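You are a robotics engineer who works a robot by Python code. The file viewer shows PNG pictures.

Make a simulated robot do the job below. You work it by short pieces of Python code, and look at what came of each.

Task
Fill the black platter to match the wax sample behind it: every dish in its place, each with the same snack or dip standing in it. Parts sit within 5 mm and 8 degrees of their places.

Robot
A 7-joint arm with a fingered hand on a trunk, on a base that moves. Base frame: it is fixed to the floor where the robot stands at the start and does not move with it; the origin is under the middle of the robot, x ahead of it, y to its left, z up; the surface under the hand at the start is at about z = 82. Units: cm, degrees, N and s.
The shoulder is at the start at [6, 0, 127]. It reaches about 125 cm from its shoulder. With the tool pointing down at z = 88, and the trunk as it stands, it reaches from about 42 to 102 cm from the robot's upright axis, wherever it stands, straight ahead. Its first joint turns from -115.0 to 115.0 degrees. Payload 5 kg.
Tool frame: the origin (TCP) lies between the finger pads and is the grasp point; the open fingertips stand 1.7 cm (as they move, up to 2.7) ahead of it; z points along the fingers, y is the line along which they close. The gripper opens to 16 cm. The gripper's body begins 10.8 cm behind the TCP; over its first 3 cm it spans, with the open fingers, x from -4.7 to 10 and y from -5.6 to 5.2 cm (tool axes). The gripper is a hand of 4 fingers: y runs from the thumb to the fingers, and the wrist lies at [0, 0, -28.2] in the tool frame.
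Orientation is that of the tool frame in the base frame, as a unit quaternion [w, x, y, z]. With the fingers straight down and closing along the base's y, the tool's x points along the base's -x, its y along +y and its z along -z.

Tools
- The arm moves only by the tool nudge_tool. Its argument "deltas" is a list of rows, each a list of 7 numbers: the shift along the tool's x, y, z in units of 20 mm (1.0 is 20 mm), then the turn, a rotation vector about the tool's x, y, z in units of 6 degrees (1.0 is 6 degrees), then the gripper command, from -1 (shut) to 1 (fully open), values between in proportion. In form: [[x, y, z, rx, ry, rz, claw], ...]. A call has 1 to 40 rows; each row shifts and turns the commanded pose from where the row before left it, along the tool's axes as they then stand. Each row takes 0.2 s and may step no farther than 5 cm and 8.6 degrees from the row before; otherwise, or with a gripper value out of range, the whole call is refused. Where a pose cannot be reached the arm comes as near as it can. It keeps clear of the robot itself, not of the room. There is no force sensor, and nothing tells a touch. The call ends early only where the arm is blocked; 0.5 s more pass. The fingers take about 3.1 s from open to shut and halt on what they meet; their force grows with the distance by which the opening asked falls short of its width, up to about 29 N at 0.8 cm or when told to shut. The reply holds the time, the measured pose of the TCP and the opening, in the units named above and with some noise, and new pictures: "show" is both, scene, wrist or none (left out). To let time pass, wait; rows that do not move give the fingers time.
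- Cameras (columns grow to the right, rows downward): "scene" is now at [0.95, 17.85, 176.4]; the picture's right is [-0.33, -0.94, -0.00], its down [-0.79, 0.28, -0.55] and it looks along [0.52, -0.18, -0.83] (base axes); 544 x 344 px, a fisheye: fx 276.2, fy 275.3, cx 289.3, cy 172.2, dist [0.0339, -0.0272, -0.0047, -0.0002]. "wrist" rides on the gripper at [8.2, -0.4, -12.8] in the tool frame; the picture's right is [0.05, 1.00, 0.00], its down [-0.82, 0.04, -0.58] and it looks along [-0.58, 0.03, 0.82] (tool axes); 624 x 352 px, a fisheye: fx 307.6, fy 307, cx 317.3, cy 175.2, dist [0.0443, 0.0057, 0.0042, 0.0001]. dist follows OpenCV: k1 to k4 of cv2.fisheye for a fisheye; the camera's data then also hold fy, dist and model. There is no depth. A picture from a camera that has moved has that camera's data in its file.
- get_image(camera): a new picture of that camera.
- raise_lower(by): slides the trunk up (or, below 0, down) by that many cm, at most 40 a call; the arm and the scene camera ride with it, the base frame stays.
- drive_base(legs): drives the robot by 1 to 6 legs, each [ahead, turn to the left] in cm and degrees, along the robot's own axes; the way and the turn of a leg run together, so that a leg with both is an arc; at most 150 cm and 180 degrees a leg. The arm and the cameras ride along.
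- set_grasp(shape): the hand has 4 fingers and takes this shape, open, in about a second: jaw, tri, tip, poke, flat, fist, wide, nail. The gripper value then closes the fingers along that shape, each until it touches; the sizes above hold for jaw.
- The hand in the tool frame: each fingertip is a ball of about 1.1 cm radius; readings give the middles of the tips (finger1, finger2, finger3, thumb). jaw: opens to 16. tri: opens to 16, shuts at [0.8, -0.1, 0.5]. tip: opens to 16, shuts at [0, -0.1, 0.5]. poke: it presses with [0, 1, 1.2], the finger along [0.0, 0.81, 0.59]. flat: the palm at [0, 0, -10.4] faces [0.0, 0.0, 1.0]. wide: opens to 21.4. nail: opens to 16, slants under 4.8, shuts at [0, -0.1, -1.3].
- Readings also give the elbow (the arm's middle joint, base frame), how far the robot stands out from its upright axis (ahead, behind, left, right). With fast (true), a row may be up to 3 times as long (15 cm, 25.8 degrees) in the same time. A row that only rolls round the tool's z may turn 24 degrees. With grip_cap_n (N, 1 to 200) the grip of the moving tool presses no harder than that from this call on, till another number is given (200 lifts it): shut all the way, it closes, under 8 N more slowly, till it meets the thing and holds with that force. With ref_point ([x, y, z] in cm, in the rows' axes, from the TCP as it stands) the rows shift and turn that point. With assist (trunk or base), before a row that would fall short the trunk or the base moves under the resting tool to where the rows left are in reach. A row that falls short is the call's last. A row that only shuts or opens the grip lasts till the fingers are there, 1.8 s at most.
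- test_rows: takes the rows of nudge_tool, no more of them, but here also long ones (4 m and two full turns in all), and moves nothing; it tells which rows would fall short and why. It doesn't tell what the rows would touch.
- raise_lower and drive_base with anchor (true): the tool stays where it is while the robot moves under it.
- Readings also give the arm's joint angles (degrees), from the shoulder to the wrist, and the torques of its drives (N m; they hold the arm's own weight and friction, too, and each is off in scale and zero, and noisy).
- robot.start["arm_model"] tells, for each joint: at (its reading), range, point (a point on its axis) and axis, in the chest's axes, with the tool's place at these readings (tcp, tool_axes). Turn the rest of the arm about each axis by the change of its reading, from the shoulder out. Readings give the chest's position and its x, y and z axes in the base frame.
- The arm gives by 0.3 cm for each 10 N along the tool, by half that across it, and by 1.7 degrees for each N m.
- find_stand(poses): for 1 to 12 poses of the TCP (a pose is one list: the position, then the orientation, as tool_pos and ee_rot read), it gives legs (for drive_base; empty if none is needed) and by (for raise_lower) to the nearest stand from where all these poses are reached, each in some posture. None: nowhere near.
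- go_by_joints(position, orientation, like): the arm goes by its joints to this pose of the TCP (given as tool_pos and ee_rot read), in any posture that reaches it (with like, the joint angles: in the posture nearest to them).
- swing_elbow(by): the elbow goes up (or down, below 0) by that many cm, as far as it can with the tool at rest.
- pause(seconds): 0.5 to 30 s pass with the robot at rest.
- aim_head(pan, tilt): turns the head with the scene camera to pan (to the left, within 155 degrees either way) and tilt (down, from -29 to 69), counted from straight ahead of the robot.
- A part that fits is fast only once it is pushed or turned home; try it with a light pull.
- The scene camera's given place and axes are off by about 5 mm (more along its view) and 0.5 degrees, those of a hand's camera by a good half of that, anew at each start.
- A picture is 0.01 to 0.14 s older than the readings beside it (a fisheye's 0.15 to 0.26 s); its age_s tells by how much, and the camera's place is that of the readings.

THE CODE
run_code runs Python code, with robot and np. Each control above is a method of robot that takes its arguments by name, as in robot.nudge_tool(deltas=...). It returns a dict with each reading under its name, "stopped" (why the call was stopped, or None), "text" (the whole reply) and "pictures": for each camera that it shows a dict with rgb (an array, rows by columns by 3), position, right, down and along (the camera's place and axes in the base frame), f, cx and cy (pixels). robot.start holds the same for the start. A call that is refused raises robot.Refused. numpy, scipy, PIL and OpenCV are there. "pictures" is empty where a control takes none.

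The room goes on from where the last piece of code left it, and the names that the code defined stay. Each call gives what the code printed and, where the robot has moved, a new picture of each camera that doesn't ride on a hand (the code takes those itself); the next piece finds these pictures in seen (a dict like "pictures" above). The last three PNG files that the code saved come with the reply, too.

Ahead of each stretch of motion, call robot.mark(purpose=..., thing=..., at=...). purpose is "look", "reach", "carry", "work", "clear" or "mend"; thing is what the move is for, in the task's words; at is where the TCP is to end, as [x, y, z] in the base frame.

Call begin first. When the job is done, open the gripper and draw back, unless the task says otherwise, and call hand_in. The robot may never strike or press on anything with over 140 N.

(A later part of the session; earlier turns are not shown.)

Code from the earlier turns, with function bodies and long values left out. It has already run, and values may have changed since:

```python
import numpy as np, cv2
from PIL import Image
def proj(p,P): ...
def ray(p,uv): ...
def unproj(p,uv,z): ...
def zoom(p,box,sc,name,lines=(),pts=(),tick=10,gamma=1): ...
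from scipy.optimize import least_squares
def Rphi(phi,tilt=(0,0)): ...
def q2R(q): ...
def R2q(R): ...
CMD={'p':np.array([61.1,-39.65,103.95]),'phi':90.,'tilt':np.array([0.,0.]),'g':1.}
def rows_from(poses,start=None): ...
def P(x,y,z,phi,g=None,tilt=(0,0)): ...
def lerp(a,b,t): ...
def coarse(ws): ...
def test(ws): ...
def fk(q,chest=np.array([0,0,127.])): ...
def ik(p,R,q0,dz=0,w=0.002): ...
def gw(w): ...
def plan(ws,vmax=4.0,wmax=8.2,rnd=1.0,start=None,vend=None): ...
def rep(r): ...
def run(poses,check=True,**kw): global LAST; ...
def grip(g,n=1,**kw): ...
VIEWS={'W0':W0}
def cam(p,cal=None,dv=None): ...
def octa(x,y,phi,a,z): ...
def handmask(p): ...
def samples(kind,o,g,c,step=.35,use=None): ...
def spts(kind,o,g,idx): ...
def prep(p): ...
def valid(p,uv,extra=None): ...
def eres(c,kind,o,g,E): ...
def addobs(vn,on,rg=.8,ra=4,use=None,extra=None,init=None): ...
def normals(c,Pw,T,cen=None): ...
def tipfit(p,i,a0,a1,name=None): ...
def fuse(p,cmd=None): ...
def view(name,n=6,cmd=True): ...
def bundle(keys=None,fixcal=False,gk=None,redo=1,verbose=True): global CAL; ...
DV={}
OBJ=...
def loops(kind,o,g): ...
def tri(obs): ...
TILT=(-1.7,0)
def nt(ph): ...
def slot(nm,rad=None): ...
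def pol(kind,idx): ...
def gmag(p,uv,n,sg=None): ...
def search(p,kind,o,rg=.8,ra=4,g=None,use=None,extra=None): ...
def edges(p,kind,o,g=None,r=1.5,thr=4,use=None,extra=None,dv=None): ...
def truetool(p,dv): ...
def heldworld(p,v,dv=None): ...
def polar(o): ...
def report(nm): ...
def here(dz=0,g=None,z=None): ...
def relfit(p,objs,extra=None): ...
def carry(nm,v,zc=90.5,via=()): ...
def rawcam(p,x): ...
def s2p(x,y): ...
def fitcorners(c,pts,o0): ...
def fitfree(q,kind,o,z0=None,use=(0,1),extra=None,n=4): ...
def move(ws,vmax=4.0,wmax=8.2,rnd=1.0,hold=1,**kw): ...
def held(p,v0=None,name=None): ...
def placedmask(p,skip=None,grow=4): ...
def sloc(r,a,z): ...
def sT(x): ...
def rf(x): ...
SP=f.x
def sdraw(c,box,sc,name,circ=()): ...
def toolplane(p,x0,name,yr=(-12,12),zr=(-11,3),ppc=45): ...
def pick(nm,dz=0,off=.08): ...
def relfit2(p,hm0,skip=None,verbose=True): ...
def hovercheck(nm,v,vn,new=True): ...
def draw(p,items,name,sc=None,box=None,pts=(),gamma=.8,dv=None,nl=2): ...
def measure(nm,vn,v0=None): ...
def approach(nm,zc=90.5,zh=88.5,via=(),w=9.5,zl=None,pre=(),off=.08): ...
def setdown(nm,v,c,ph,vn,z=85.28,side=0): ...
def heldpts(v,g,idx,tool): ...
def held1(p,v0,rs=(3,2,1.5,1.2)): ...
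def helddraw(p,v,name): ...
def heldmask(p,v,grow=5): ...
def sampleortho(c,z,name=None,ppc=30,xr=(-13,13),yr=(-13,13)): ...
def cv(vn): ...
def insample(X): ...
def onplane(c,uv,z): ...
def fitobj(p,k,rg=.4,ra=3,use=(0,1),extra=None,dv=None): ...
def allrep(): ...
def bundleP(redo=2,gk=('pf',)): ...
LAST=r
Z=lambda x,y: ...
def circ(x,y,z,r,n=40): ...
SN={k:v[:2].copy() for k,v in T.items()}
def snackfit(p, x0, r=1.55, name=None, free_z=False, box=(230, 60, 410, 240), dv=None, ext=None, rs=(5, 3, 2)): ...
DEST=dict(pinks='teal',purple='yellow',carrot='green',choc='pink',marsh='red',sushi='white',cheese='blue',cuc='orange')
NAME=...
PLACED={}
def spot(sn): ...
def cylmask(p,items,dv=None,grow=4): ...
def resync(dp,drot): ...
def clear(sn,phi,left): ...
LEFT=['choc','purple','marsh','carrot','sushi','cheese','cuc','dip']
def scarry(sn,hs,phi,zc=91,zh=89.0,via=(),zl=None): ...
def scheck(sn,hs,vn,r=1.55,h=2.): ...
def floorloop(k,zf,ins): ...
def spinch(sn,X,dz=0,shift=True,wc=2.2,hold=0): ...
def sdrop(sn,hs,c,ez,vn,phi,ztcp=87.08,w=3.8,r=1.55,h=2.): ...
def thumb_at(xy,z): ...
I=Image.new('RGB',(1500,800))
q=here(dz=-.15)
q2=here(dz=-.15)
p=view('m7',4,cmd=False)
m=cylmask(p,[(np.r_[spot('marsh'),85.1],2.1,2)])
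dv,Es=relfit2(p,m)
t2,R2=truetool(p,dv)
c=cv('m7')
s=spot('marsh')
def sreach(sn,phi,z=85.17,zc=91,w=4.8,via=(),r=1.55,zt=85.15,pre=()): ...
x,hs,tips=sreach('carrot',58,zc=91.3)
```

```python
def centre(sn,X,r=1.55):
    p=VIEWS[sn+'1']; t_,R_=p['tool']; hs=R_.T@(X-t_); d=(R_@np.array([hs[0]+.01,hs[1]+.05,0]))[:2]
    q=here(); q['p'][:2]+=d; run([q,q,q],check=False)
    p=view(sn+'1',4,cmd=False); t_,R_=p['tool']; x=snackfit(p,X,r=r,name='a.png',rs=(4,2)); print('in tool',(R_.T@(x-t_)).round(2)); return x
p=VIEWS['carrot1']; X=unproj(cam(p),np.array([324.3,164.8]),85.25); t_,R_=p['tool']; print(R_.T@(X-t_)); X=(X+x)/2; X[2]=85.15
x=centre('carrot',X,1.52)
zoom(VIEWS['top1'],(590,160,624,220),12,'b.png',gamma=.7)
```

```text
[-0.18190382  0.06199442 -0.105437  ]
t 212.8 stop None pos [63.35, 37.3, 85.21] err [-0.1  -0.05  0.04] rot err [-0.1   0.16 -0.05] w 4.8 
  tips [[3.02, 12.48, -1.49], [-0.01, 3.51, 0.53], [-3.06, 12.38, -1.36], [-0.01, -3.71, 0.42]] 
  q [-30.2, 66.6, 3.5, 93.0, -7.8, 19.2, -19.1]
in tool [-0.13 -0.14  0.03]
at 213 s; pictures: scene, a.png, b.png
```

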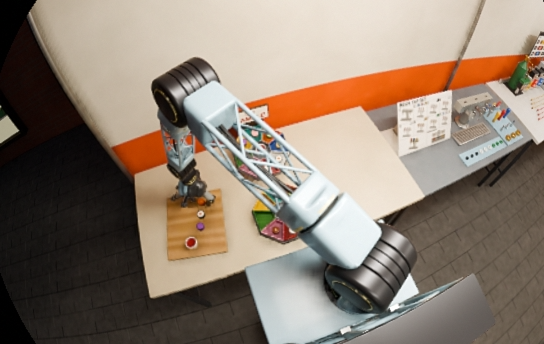

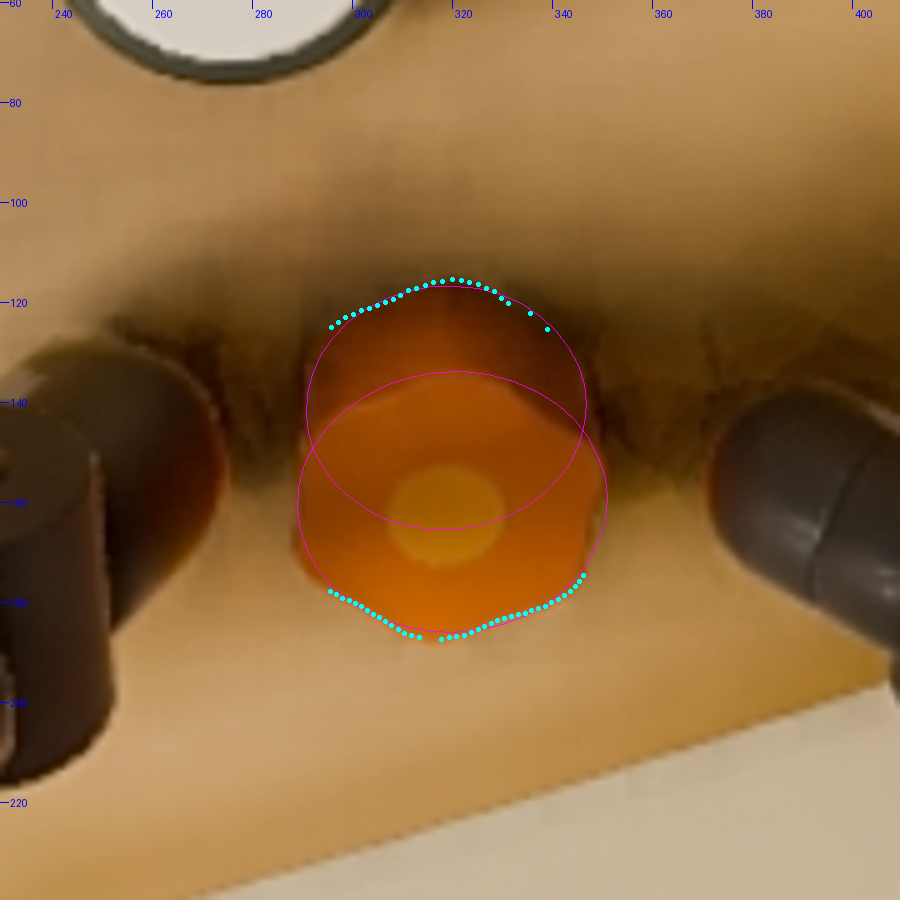

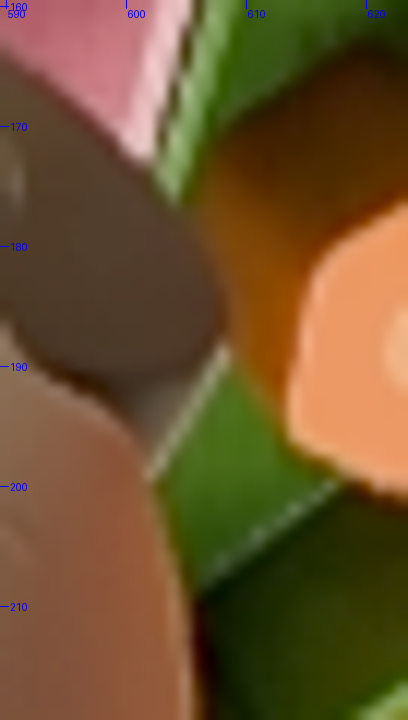

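```python
R,t=sT(SP); c=cv('top1')
for uv in((616.3,180.2),(613.8,195.3)):
    q=R.T@(onplane(c,uv,3.1)-t); d=q[:2]-np.array([0,8.92]); print(q.round(2),np.hypot(*d).round(2),np.degrees(np.arctan2(d[1],d[0])).round(1))
print((R.T@(onplane(c,(625,188.5),3.1)-t)).round(2))
def spinch2(sn,X,dx=0,wc=2.2,r=1.55):
    q=here(g=gw(wc)); q['p'][:2]+=(Rphi(CMD['phi'])@np.array([dx,0,0]))[:2]
    r_=run([q,q] if dx else [q],check=False,grip_cap_n=8); assert 2.6<r_['gripper_width']<3.3
    p=view(sn+'2',4,cmd=False); x=snackfit(p,X,r=r,name='c.png',rs=(4,3,2)); t_,R_=p['tool']; hs=R_.T@(x-t_); print('seat',hs.round(2),'tip z',(t_+p['tips']@R_.T)[:,2].round(2)); LEFT.remove(sn); return hs
hs=spinch2('carrot',x,-.1,r=1.52)
```

```text
[-1.78  9.11  3.1 ] 1.79 173.9
[-0.85  7.65  3.1 ] 1.53 -123.9
[-0.17  8.79  3.1 ]
t 214.5 stop None pos [63.47, 37.29, 85.26] err [-0.07 -0.01  0.09] rot err [-0.03  0.02 -0.05] w 2.78 
  tips [[3.04, 10.46, 0.01], [0.01, 2.41, 0.57], [-2.97, 10.92, -0.22], [0.12, -2.6, 0.39]] 
  q [-30.1, 66.6, 3.5, 93.0, -7.8, 19.2, -19.1]
seat [0.03 0.08 0.09] tip z [85.53 84.73 85.76 84.77]
at 215 s; pictures: scene, c.png
```

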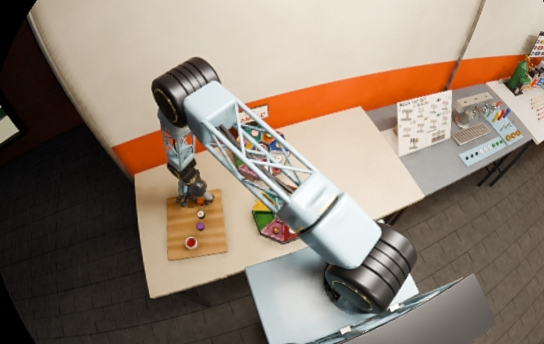

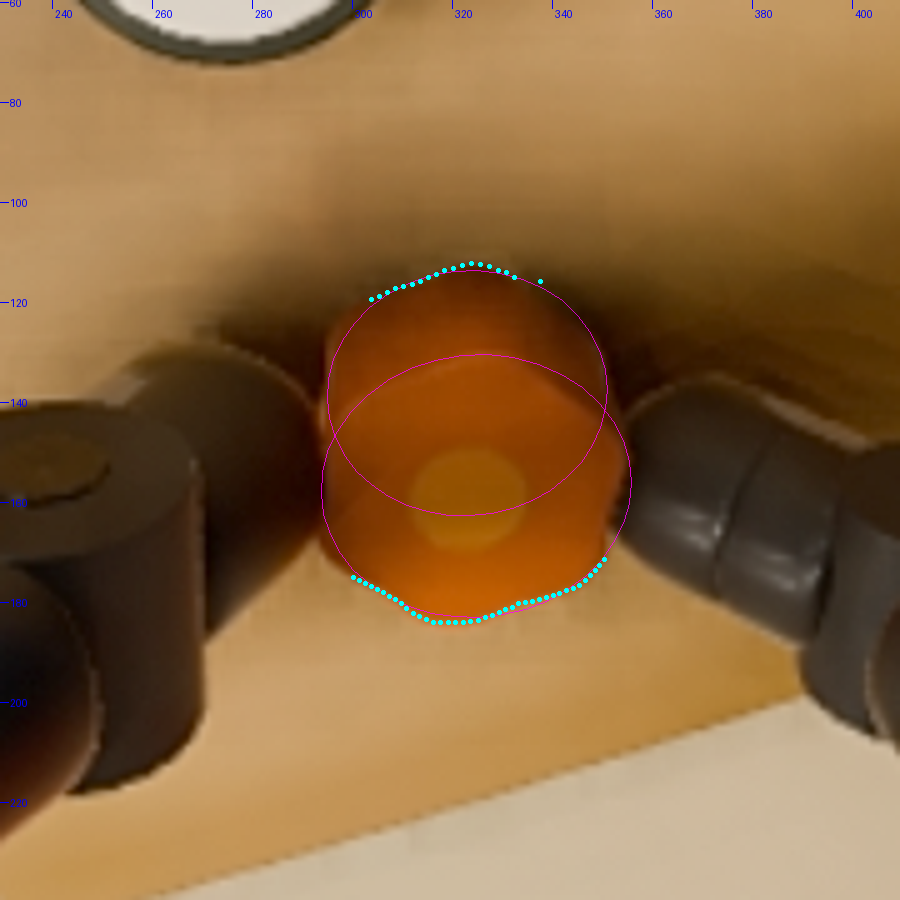

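```python
OBJ['redP'][1]+=[-.03,.14,-.7]; OBJ['pinkP'][1]+=[-.1,.17,.3]
scarry('carrot',hs,93); c,ez=scheck('carrot',hs,'carrot3')
sdrop('carrot',hs,c,np.clip(ez,-.1,.1),'carrot4',93,ztcp=87.15,w=3.7)
```

```text
t 217.3 stop None pos [46.65, 12.87, 89.17] err [-0.18 -0.12  0.17] rot err [-0.22  0.18 -0.02] w 2.72 
  tips [[2.96, 10.86, -0.1], [0.01, 2.41, 0.57], [-2.94, 9.49, 0.38], [0.12, -2.6, 0.39]] 
  q [-19.5, 56.0, -3.2, 131.0, -30.6, -8.4, -44.9]
seat [0.03 0.08 0.09] -> [0.   0.11 0.09]
dv [-0.16 -0.11  0.3   0.1   0.07 -0.16] [673, 677, 682, 675, 462] {'blueP': (130, 0.3), 'greenP': (84, 0.16), 'tealP': (42, 0.7), 'yellowP': (73, 0.23), 'pinkP': (87, 0.19), 'redP': (46, 0.15), 'orangeP': (69, 0.34), 'whiteP': (107, 0.24), 'ctrP': (104, 0.14)}
off [-0.1  -0.17] tcp z 89.28 read 89.17 cmd 89.0
t 218.6 stop None pos [46.74, 13.02, 87.19] err [-0.18 -0.12  0.14] rot err [-0.22  0.18 -0.02] w 2.72 
  tips [[2.96, 10.86, -0.1], [0.01, 2.41, 0.57], [-2.94, 9.49, 0.38], [0.12, -2.6, 0.39]] 
  q [-20.4, 58.5, -3.8, 129.6, -30.1, -9.6, -44.8]
dv [-0.11 -0.25  0.3  -0.02 -0.07 -0.05] [692, 488, 683, 331, 683] {'plat': (13, 0.56), 'blueP': (128, 0.33), 'greenP': (106, 0.2), 'tealP': (37, 0.49), 'yellowP': (97, 0.6), 'pinkP': (88, 0.21), 'redP': (49, 0.18), 'orangeP': (67, 0.36), 'whiteP': (97, 0.26), 'ctrP': (97, 0.2)}
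before opening off [-0.02 -0.01] z 87.15
t 220.1 stop None pos [46.74, 13.03, 87.18] err [-0.18 -0.11  0.13] rot err [-0.22  0.18 -0.02] w 3.53 
  tips [[2.98, 11.24, -0.48], [-0.02, 3.03, 0.64], [-3.06, 11.73, -1.03], [0.01, -3.03, 0.37]] 
  q [-20.4, 58.5, -3.8, 129.5, -30.0, -9.6, -44.8]
dv [-0.13 -0.25  0.29 -0.07 -0.09 -0.05] [694, 325, 697, 303, 691] {'plat': (20, 0.36), 'blueP': (128, 0.33), 'greenP': (113, 0.19), 'tealP': (40, 0.45), 'yellowP': (104, 0.65), 'pinkP': (88, 0.22), 'redP': (48, 0.17), 'orangeP': (66, 0.37), 'whiteP': (97, 0.23), 'ctrP': (94, 0.19)}
carrot off [ 0.16 -0.1 ] 0.19
at 220 s; pictures: scene, c.png, a.png, b.png
```

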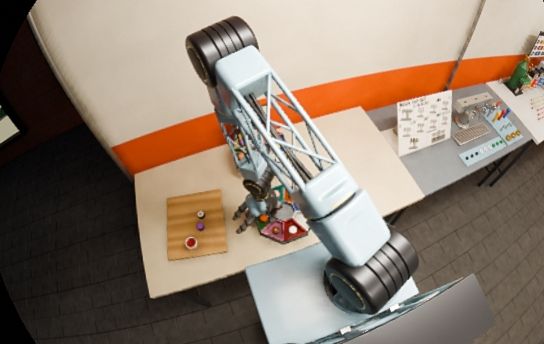

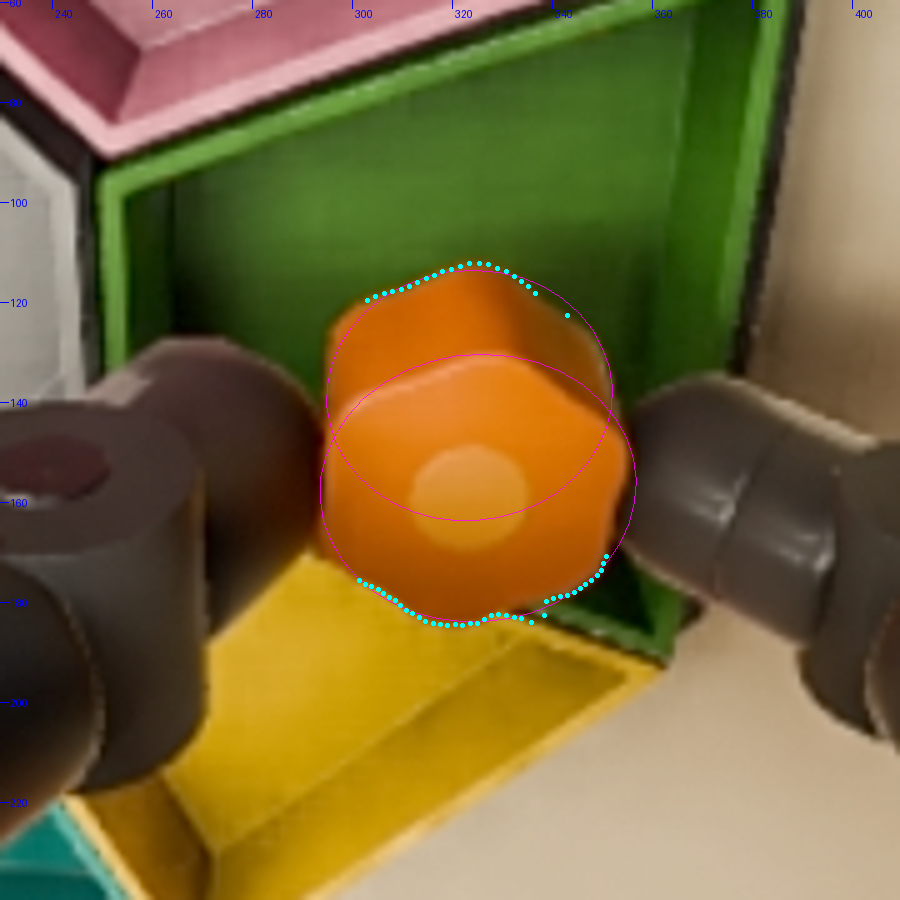

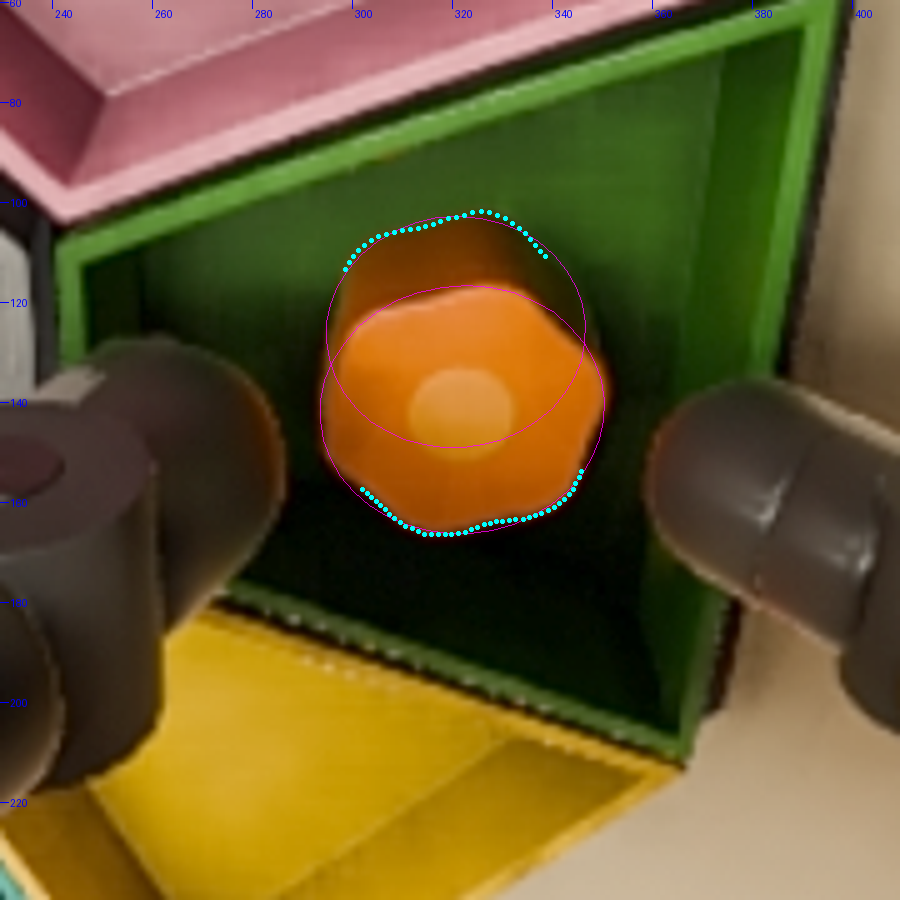

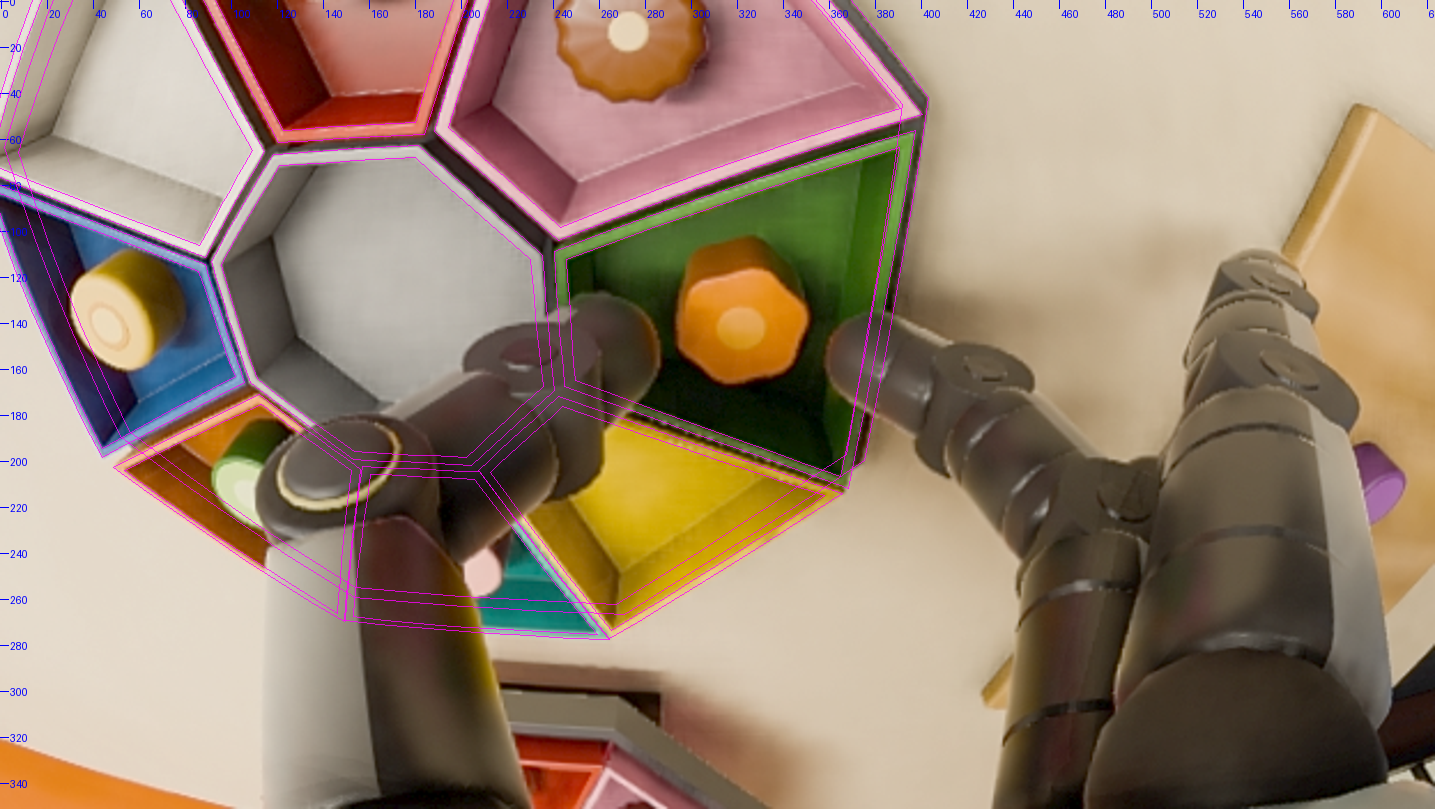

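```python
import inspect
print(SN); print(LEFT); print(TILT)
for ph in range(30,130,10): print(ph, clear('sushi',ph,LEFT), clear('purple',ph,[s for s in LEFT if s!='sushi']))
```

```text
{'pinks': array([43.15372561, 37.9709207 ]), 'choc': array([50.34392886, 34.99761374]), 'purple': array([51.93634224, 39.87018606]), 'cuc': array([59.74666375, 48.38391218]), 'dip': array([45.13288591, 44.68303655]), 'sushi': array([57.35711286, 38.59660942]), 'cheese': array([53.30248845, 48.63776921]), 'carrot': array([63.17339758, 37.27611778]), 'marsh': array([64.95, 30.8 ])}
['purple', 'sushi', 'dip']
(-1.7, 0)
30 0.9300782811215893 3.8728162635393693
40 1.5750199208071234 4.374427517597996
50 2.072027209847329 4.823009066553571
60 2.5229223220583723 4.977554760094581
70 2.960809863440036 4.545007329127291
80 3.2742903820785574 3.8171492523311126
90 2.857775491552906 2.382243683403453
100 2.4263121410586104 0.9295841661555428
110 1.9798791021893054 -0.4904991467841131
120 1.0447808462622676 -1.7029427644147015
at 220 s; pictures: none, as the robot has not moved
```

```python
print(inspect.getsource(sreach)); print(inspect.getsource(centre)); print(NAME, DEST); print(CMD); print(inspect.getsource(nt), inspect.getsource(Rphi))
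for k in ['sushi','purple','dip']: print(k, spot(k))
```

```text
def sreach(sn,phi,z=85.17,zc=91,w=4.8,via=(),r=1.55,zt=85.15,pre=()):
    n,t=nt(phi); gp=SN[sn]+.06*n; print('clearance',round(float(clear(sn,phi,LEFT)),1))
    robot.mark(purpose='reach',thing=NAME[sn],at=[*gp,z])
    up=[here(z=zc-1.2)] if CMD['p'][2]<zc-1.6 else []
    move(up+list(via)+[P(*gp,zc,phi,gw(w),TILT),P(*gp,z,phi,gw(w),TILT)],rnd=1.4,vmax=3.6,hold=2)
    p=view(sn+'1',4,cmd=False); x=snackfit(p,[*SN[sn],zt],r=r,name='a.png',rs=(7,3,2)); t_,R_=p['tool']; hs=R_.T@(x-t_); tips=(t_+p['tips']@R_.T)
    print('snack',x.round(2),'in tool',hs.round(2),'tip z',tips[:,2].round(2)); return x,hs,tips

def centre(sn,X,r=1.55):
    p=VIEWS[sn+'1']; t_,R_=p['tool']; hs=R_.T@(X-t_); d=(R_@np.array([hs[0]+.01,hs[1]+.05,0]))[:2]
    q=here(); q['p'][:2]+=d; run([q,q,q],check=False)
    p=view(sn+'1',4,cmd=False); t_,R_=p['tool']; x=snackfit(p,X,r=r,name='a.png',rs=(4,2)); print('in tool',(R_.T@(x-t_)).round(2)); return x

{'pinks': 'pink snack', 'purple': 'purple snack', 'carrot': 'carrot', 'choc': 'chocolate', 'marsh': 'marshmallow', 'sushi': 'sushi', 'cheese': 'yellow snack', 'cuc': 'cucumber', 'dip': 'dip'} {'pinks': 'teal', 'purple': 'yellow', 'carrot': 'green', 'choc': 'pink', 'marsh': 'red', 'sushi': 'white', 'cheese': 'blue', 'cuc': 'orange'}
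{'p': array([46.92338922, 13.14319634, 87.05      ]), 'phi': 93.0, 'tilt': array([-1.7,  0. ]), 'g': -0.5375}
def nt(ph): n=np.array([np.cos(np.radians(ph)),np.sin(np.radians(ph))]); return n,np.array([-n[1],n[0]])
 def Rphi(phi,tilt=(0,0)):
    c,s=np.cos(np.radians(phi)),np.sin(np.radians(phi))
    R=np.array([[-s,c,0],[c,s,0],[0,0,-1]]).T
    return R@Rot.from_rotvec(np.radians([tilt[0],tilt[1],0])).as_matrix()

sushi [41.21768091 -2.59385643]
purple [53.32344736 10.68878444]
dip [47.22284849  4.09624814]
at 220 s; pictures: none, as the robot has not moved
```

```python
x,hs,tips=sreach('sushi',93,zc=91.3)
```

```text
clearance 2.7
t 223.3 stop None pos [57.2, 38.68, 85.2] err [-0.15  0.02  0.03] rot err [ 0.13 -0.04 -0.02] w 4.71 
  tips [[2.97, 12.54, -1.47], [-0.03, 3.48, 0.71], [-2.99, 12.42, -1.51], [-0.06, -3.69, 0.43]] 
  q [-29.5, 65.2, 8.8, 99.5, -23.9, 16.0, -36.8]
snack [57.13 38.52 85.15] in tool [ 0.08 -0.23 -0.03] tip z [86.99 84.53 87.03 84.58]
at 223 s; pictures: scene, a.png
```

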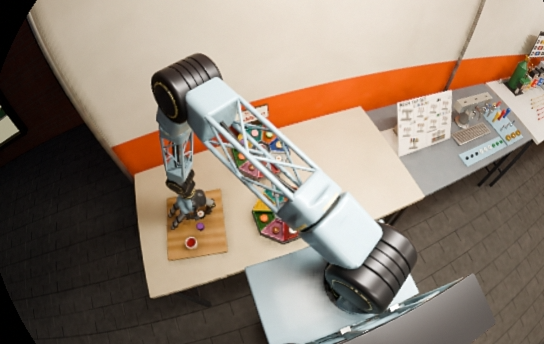

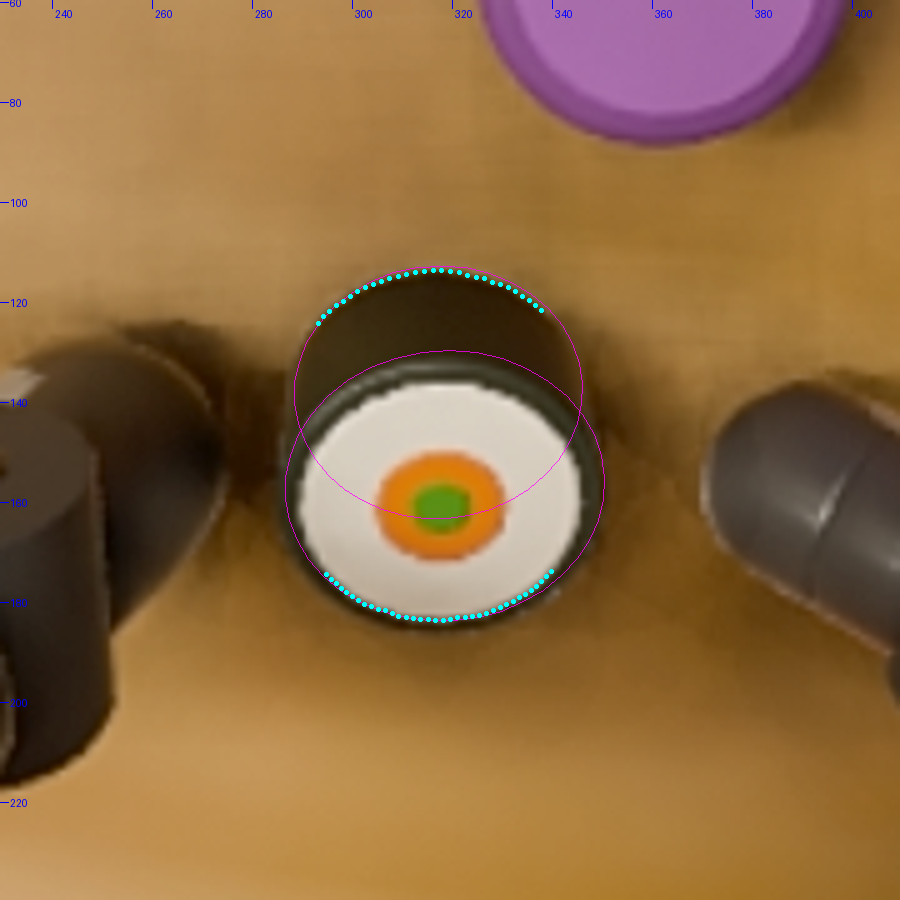

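```python
def discfit(p,x0,r0,name=None,dv=None,rs=(5,3,2),box=(230,60,410,240),foot=None,fz=False):
    prep(p); c=cam(p,None,dv); an=np.radians(np.arange(0,360,5.)); w=np.r_[x0[:2],r0,x0[2]]
    def pts(w): return np.stack([w[0]+w[2]*np.cos(an),w[1]+w[2]*np.sin(an),np.full(len(an),w[3])],1)
    for rr in rs:
        Pw=pts(w); Tn=np.stack([-np.sin(an),np.cos(an),0*an],1); uv,nn=normals(c,Pw,Tn,np.r_[w[:2],w[3]])
        s=np.arange(-rr,rr+.01,.1); m=gmag(p,uv[None]+s[:,None,None]*nn[None],nn); j=m.argmax(0); ok=(j>0)&(j<len(s)-1)&(m.max(0)>2); e=uv+s[j][:,None]*nn
        f=least_squares(lambda v:((proj(c,pts(np.r_[v,w[3]]))-e)*nn).sum(1)[ok],w[:3],loss='cauchy',f_scale=.5); w[:3]=f.x
    if name: zoom(p,box,5,name,[proj(c,circ(w[0],w[1],w[3],w[2])),proj(c,circ(w[0],w[1],w[3]-.08,1.55)),proj(c,circ(w[0],w[1],w[3]-2,1.55))],e[ok],tick=20,gamma=.75)
    return np.r_[w[:2],w[3]],w[2]
p=VIEWS['sushi1']; t_,R_=p['tool']
for zt in (85.25,85.05,85.15):
    X,rr=discfit(p,np.r_[x[:2],zt],1.36,name='a.png'); print(zt,X.round(2),rr,(R_.T@(X-t_)).round(2))
```

```text
85.25 [57.18 38.47 85.25] 1.3564020271116966 [ 0.04 -0.27 -0.13]
85.05 [57.31 38.49 85.05] 1.3785726111935306 [-0.09 -0.27  0.07]
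85.15 [57.24 38.48 85.15] 1.3674477516186496 [-0.03 -0.27 -0.03]
at 223 s; pictures: a.png
```

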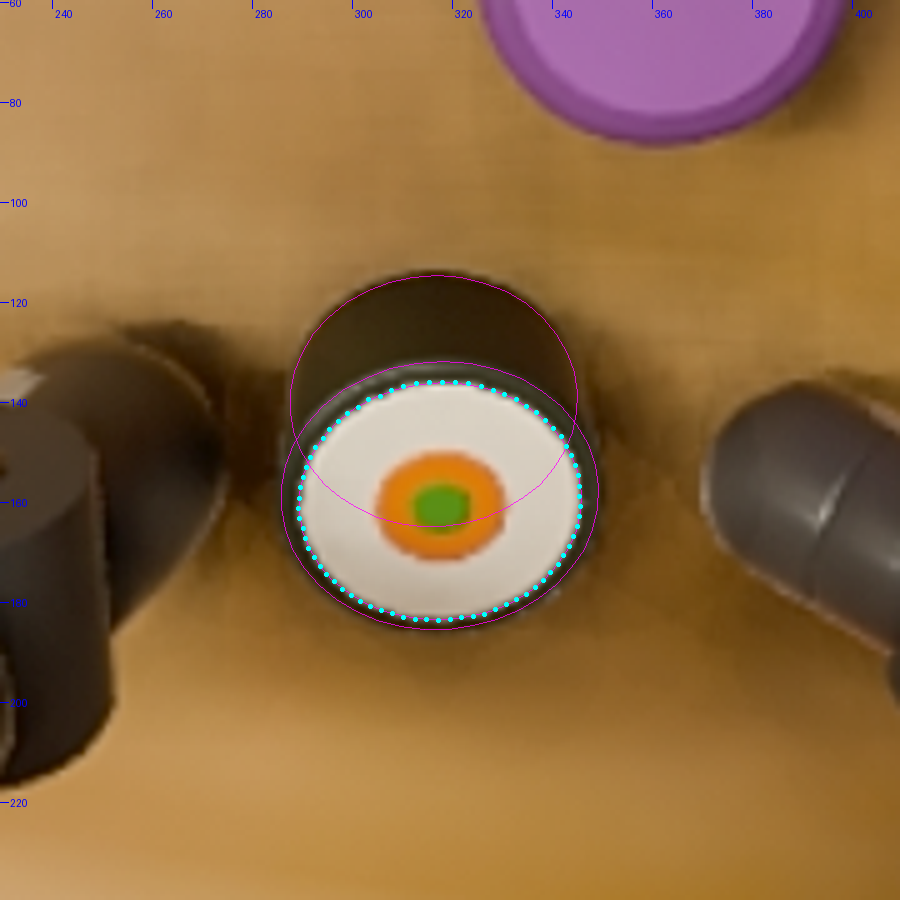

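```python
_snackfit=snackfit
def sushifit(p,x0,r=1.55,name=None,dv=None,rs=(4,3,2),**k):
    return discfit(p,np.array(x0,float),1.367,name=name,dv=dv,rs=rs)[0]
snackfit=sushifit
hs=spinch2('sushi',X+np.r_[.17*nt(93)[0],0],0)
```

```text
t 224.6 stop None pos [57.2, 38.66, 85.2] err [-0.15  0.    0.03] rot err [ 0.13 -0.04 -0.02] w 2.95 
  tips [[3.03, 12.05, -1.17], [0.03, 2.38, 0.6], [-3.06, 12.12, -1.1], [-0.06, -2.73, 0.42]] 
  q [-29.5, 65.2, 8.8, 99.6, -23.9, 15.9, -36.8]
seat [-0.02  0.   -0.02] tip z [86.68 84.61 86.61 84.63]
at 225 s; pictures: scene, c.png
```

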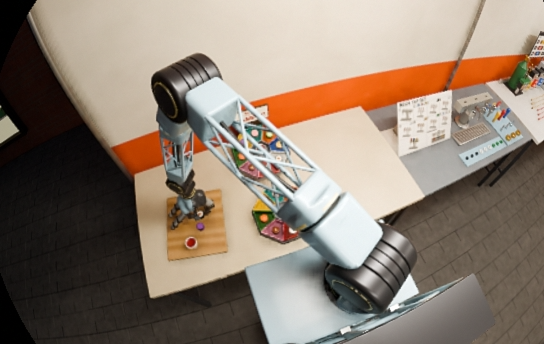

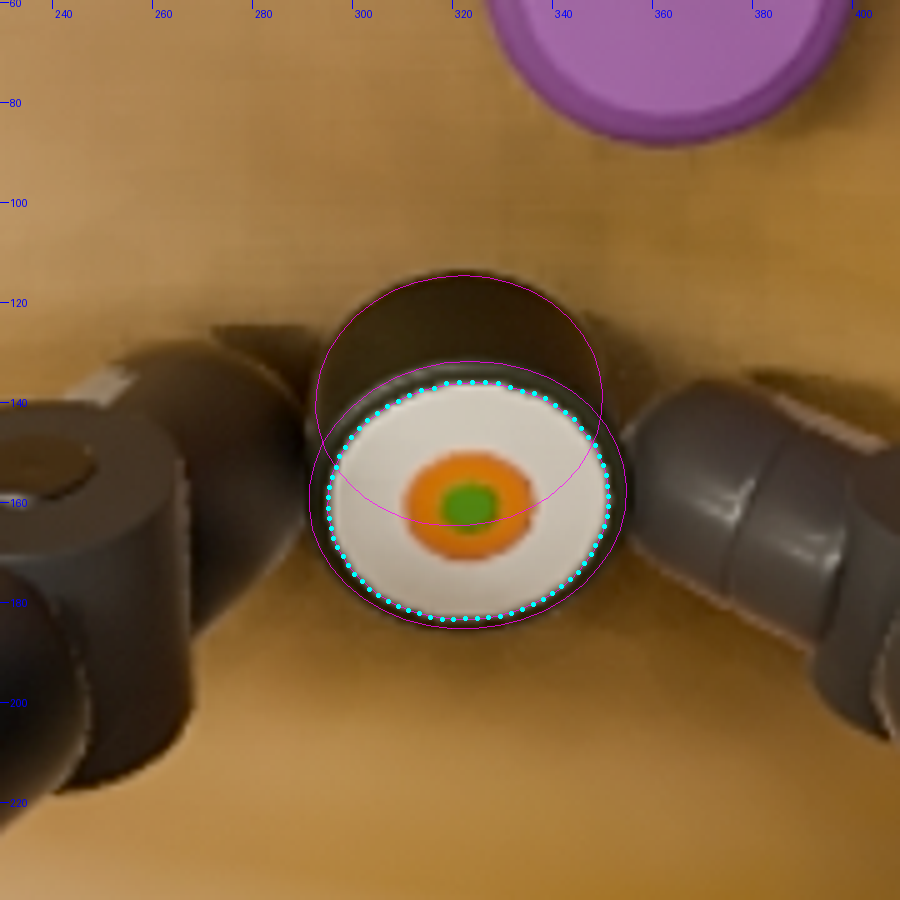

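```python
scarry('sushi',hs,102); c,ez=scheck('sushi',hs,'sushi3'); print(ez)
p=VIEWS['sushi3']; draw(p,[OBJ['plat']]+[OBJ[k] for k in OBJ if k.endswith('P')],'b.png',box=(0,0,624,352),gamma=.6,dv=DV['sushi3'],sc=2.3)
```

```text
t 228.5 stop None pos [40.95, -2.8, 89.02] err [-0.25 -0.2   0.02] rot err [ 0.04 -0.06  0.29] w 2.88 
  tips [[2.99, 9.9, 0.31], [0.05, 2.33, 0.57], [-3.01, 10.49, 0.16], [-0.06, -2.73, 0.42]] 
  q [-9.3, 58.6, -14.3, 139.4, -40.4, -21.6, -62.3]
seat [-0.02  0.   -0.02] -> [-0.06 -0.06 -0.02]
dv [ 0.02 -0.11  0.28  0.02 -0.06 -0.16] [583, 525, 591, 411, 579] {'plat': (42, 0.13), 'blueP': (46, 0.39), 'greenP': (5, 0.25), 'tealP': (117, 0.54), 'yellowP': (56, 0.67), 'pinkP': (33, 0.26), 'redP': (110, 0.4), 'orangeP': (125, 0.23), 'whiteP': (88, 0.23), 'ctrP': (82, 0.16)}
off [-0.31 -0.24] tcp z 89.07 read 89.02 cmd 89.0
0.025356174102725504
at 228 s; pictures: scene, c.png, b.png
```

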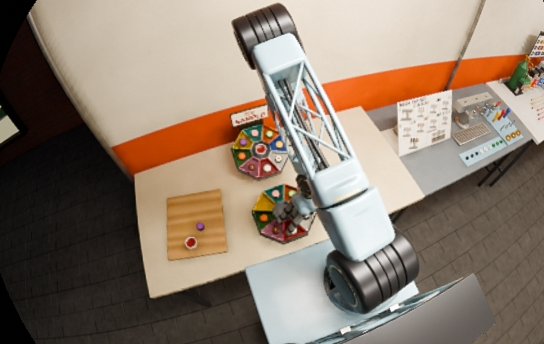

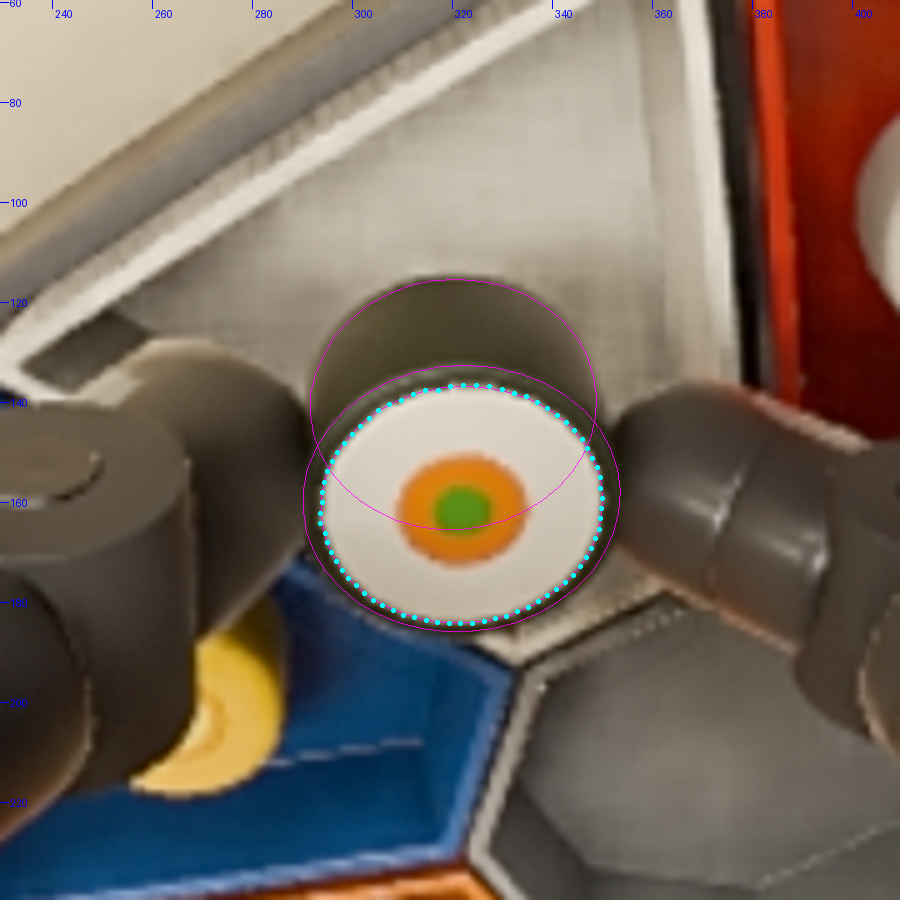

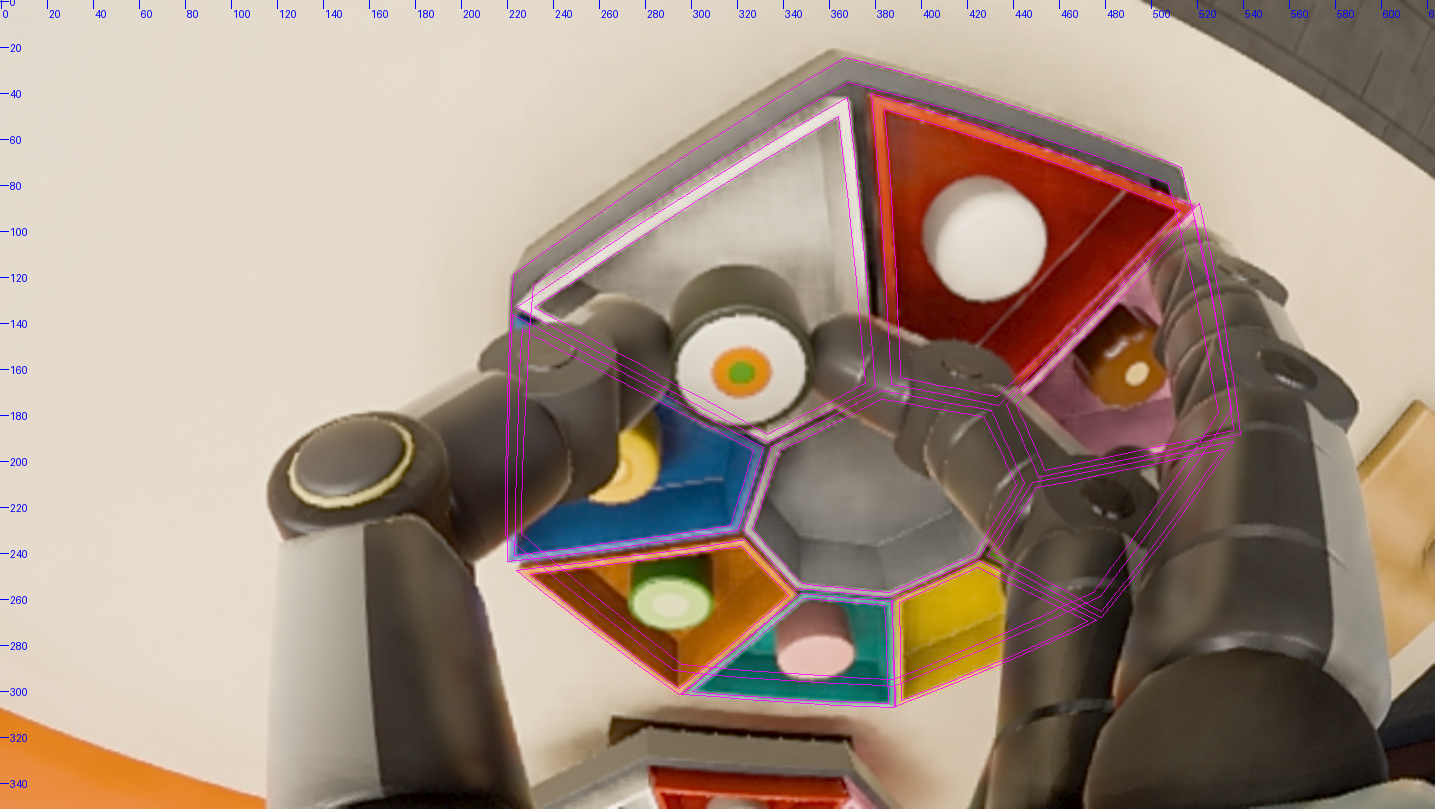

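```python
hs=np.array([-0.04,-0.05,-0.02]); sdrop('sushi',hs,c,np.clip(ez,-.1,.1),'sushi4',102,ztcp=87.15,w=3.7)
```

```text
t 229.7 stop None pos [41.28, -2.58, 87.18] err [-0.2  -0.2   0.06] rot err [-0.09  0.04  0.29] w 2.88 
  tips [[2.99, 9.9, 0.31], [0.05, 2.33, 0.57], [-2.98, 10.6, 0.12], [-0.06, -2.73, 0.42]] 
  q [-9.9, 61.2, -14.2, 137.7, -39.3, -22.5, -62.2]
dv [-0.01 -0.18  0.29  0.   -0.14 -0.11] [613, 379, 613, 403, 621] {'plat': (38, 0.16), 'blueP': (68, 0.6), 'tealP': (124, 0.56), 'yellowP': (54, 0.62), 'pinkP': (21, 0.25), 'redP': (94, 0.3), 'orangeP': (121, 0.25), 'whiteP': (110, 0.26), 'ctrP': (84, 0.18)}
before opening off [ 0.02 -0.08] z 87.14
t 231.2 stop None pos [41.27, -2.57, 87.2] err [-0.21 -0.19  0.08] rot err [-0.09  0.04  0.29] w 3.69 
  tips [[3.1, 11.78, -0.95], [0.03, 2.92, 0.63], [-3.0, 12.08, -1.18], [-0.04, -3.12, 0.42]] 
  q [-10.0, 61.1, -14.2, 137.7, -39.3, -22.5, -62.2]
dv [ 0.01 -0.2   0.3  -0.05 -0.12 -0.06] [533, 364, 635, 422, 601] {'plat': (38, 0.14), 'blueP': (64, 0.6), 'tealP': (123, 0.55), 'yellowP': (60, 0.46), 'pinkP': (38, 0.25), 'redP': (79, 0.48), 'orangeP': (123, 0.31), 'whiteP': (113, 0.3), 'ctrP': (91, 0.22)}
sushi off [ 0.06 -0.11] 0.12
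at 231 s; pictures: scene, a.png, b.png
```

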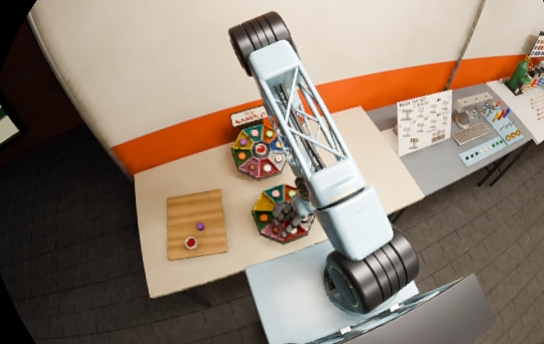

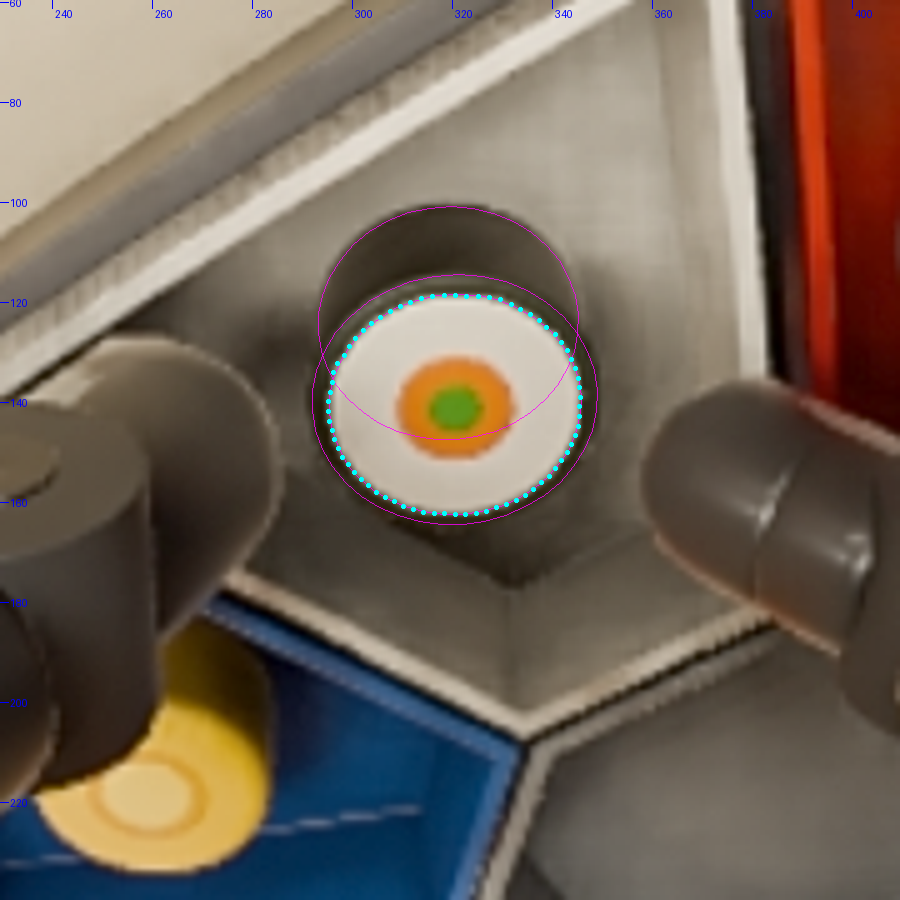

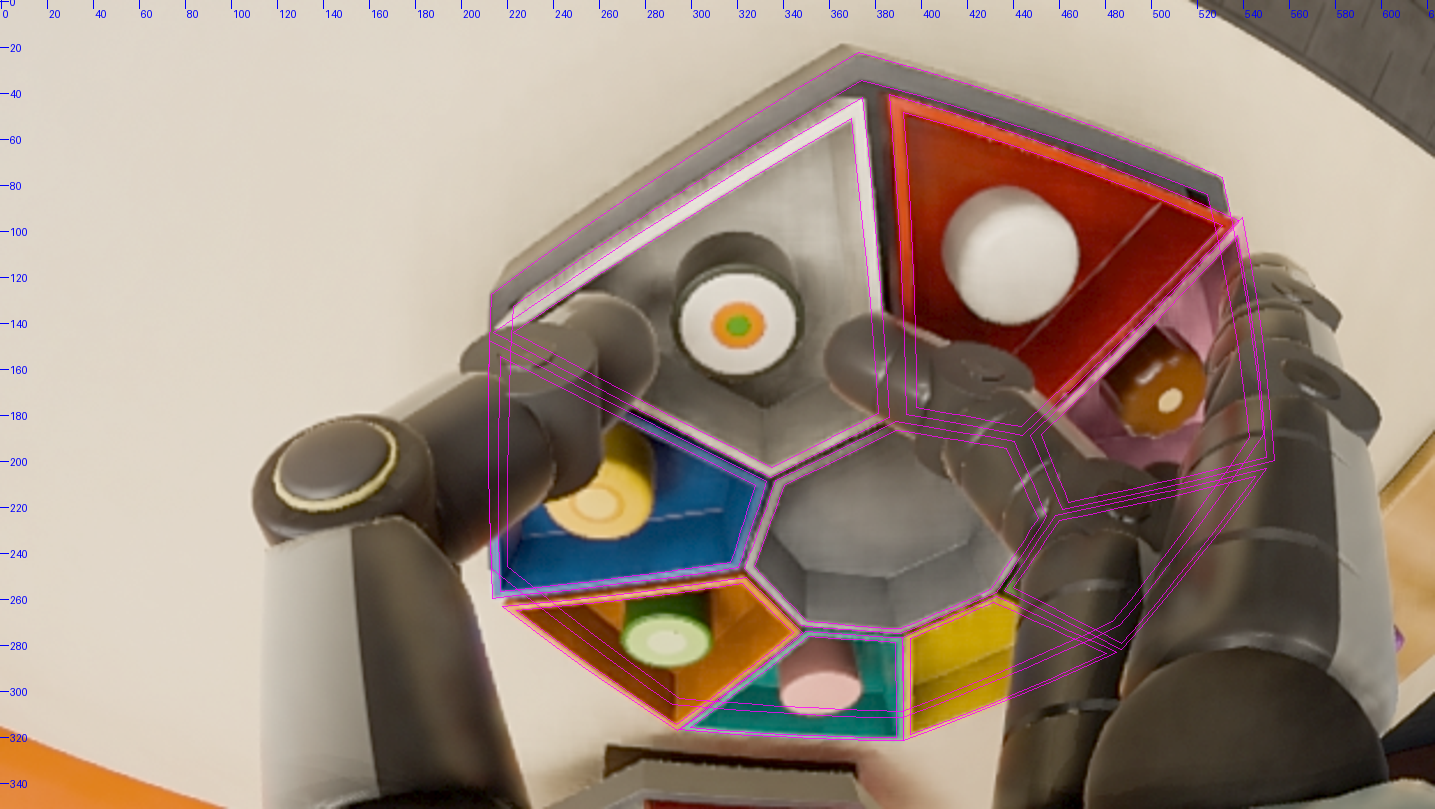

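```python
snackfit=_snackfit
x,hs,tips=sreach('purple',60,zc=91.3)
p=VIEWS['purple1']; t_,R_=p['tool']
X,rr=discfit(p,x,1.25,name='c.png',rs=(4,3,2)); print(X.round(2),rr,(R_.T@(X-t_)).round(2))
```

```text
clearance 5.0
t 235.2 stop None pos [51.87, 39.67, 85.23] err [-0.1  -0.25  0.06] rot err [-0.12  0.13  0.2 ] w 4.81 
  tips [[3.0, 12.38, -1.5], [0.01, 3.41, 0.55], [-2.98, 12.37, -1.38], [0.01, -3.57, 0.4]] 
  q [-39.7, 63.3, 1.0, 105.1, -1.8, 10.2, -18.3]
snack [51.83 39.73 85.15] in tool [ 0.09 -0.06  0.05] tip z [87.03 84.74 86.89 84.71]
[51.85 39.7  85.15] 1.2867573156675178 [ 0.06 -0.08  0.05]
at 235 s; pictures: scene, a.png, c.png
```

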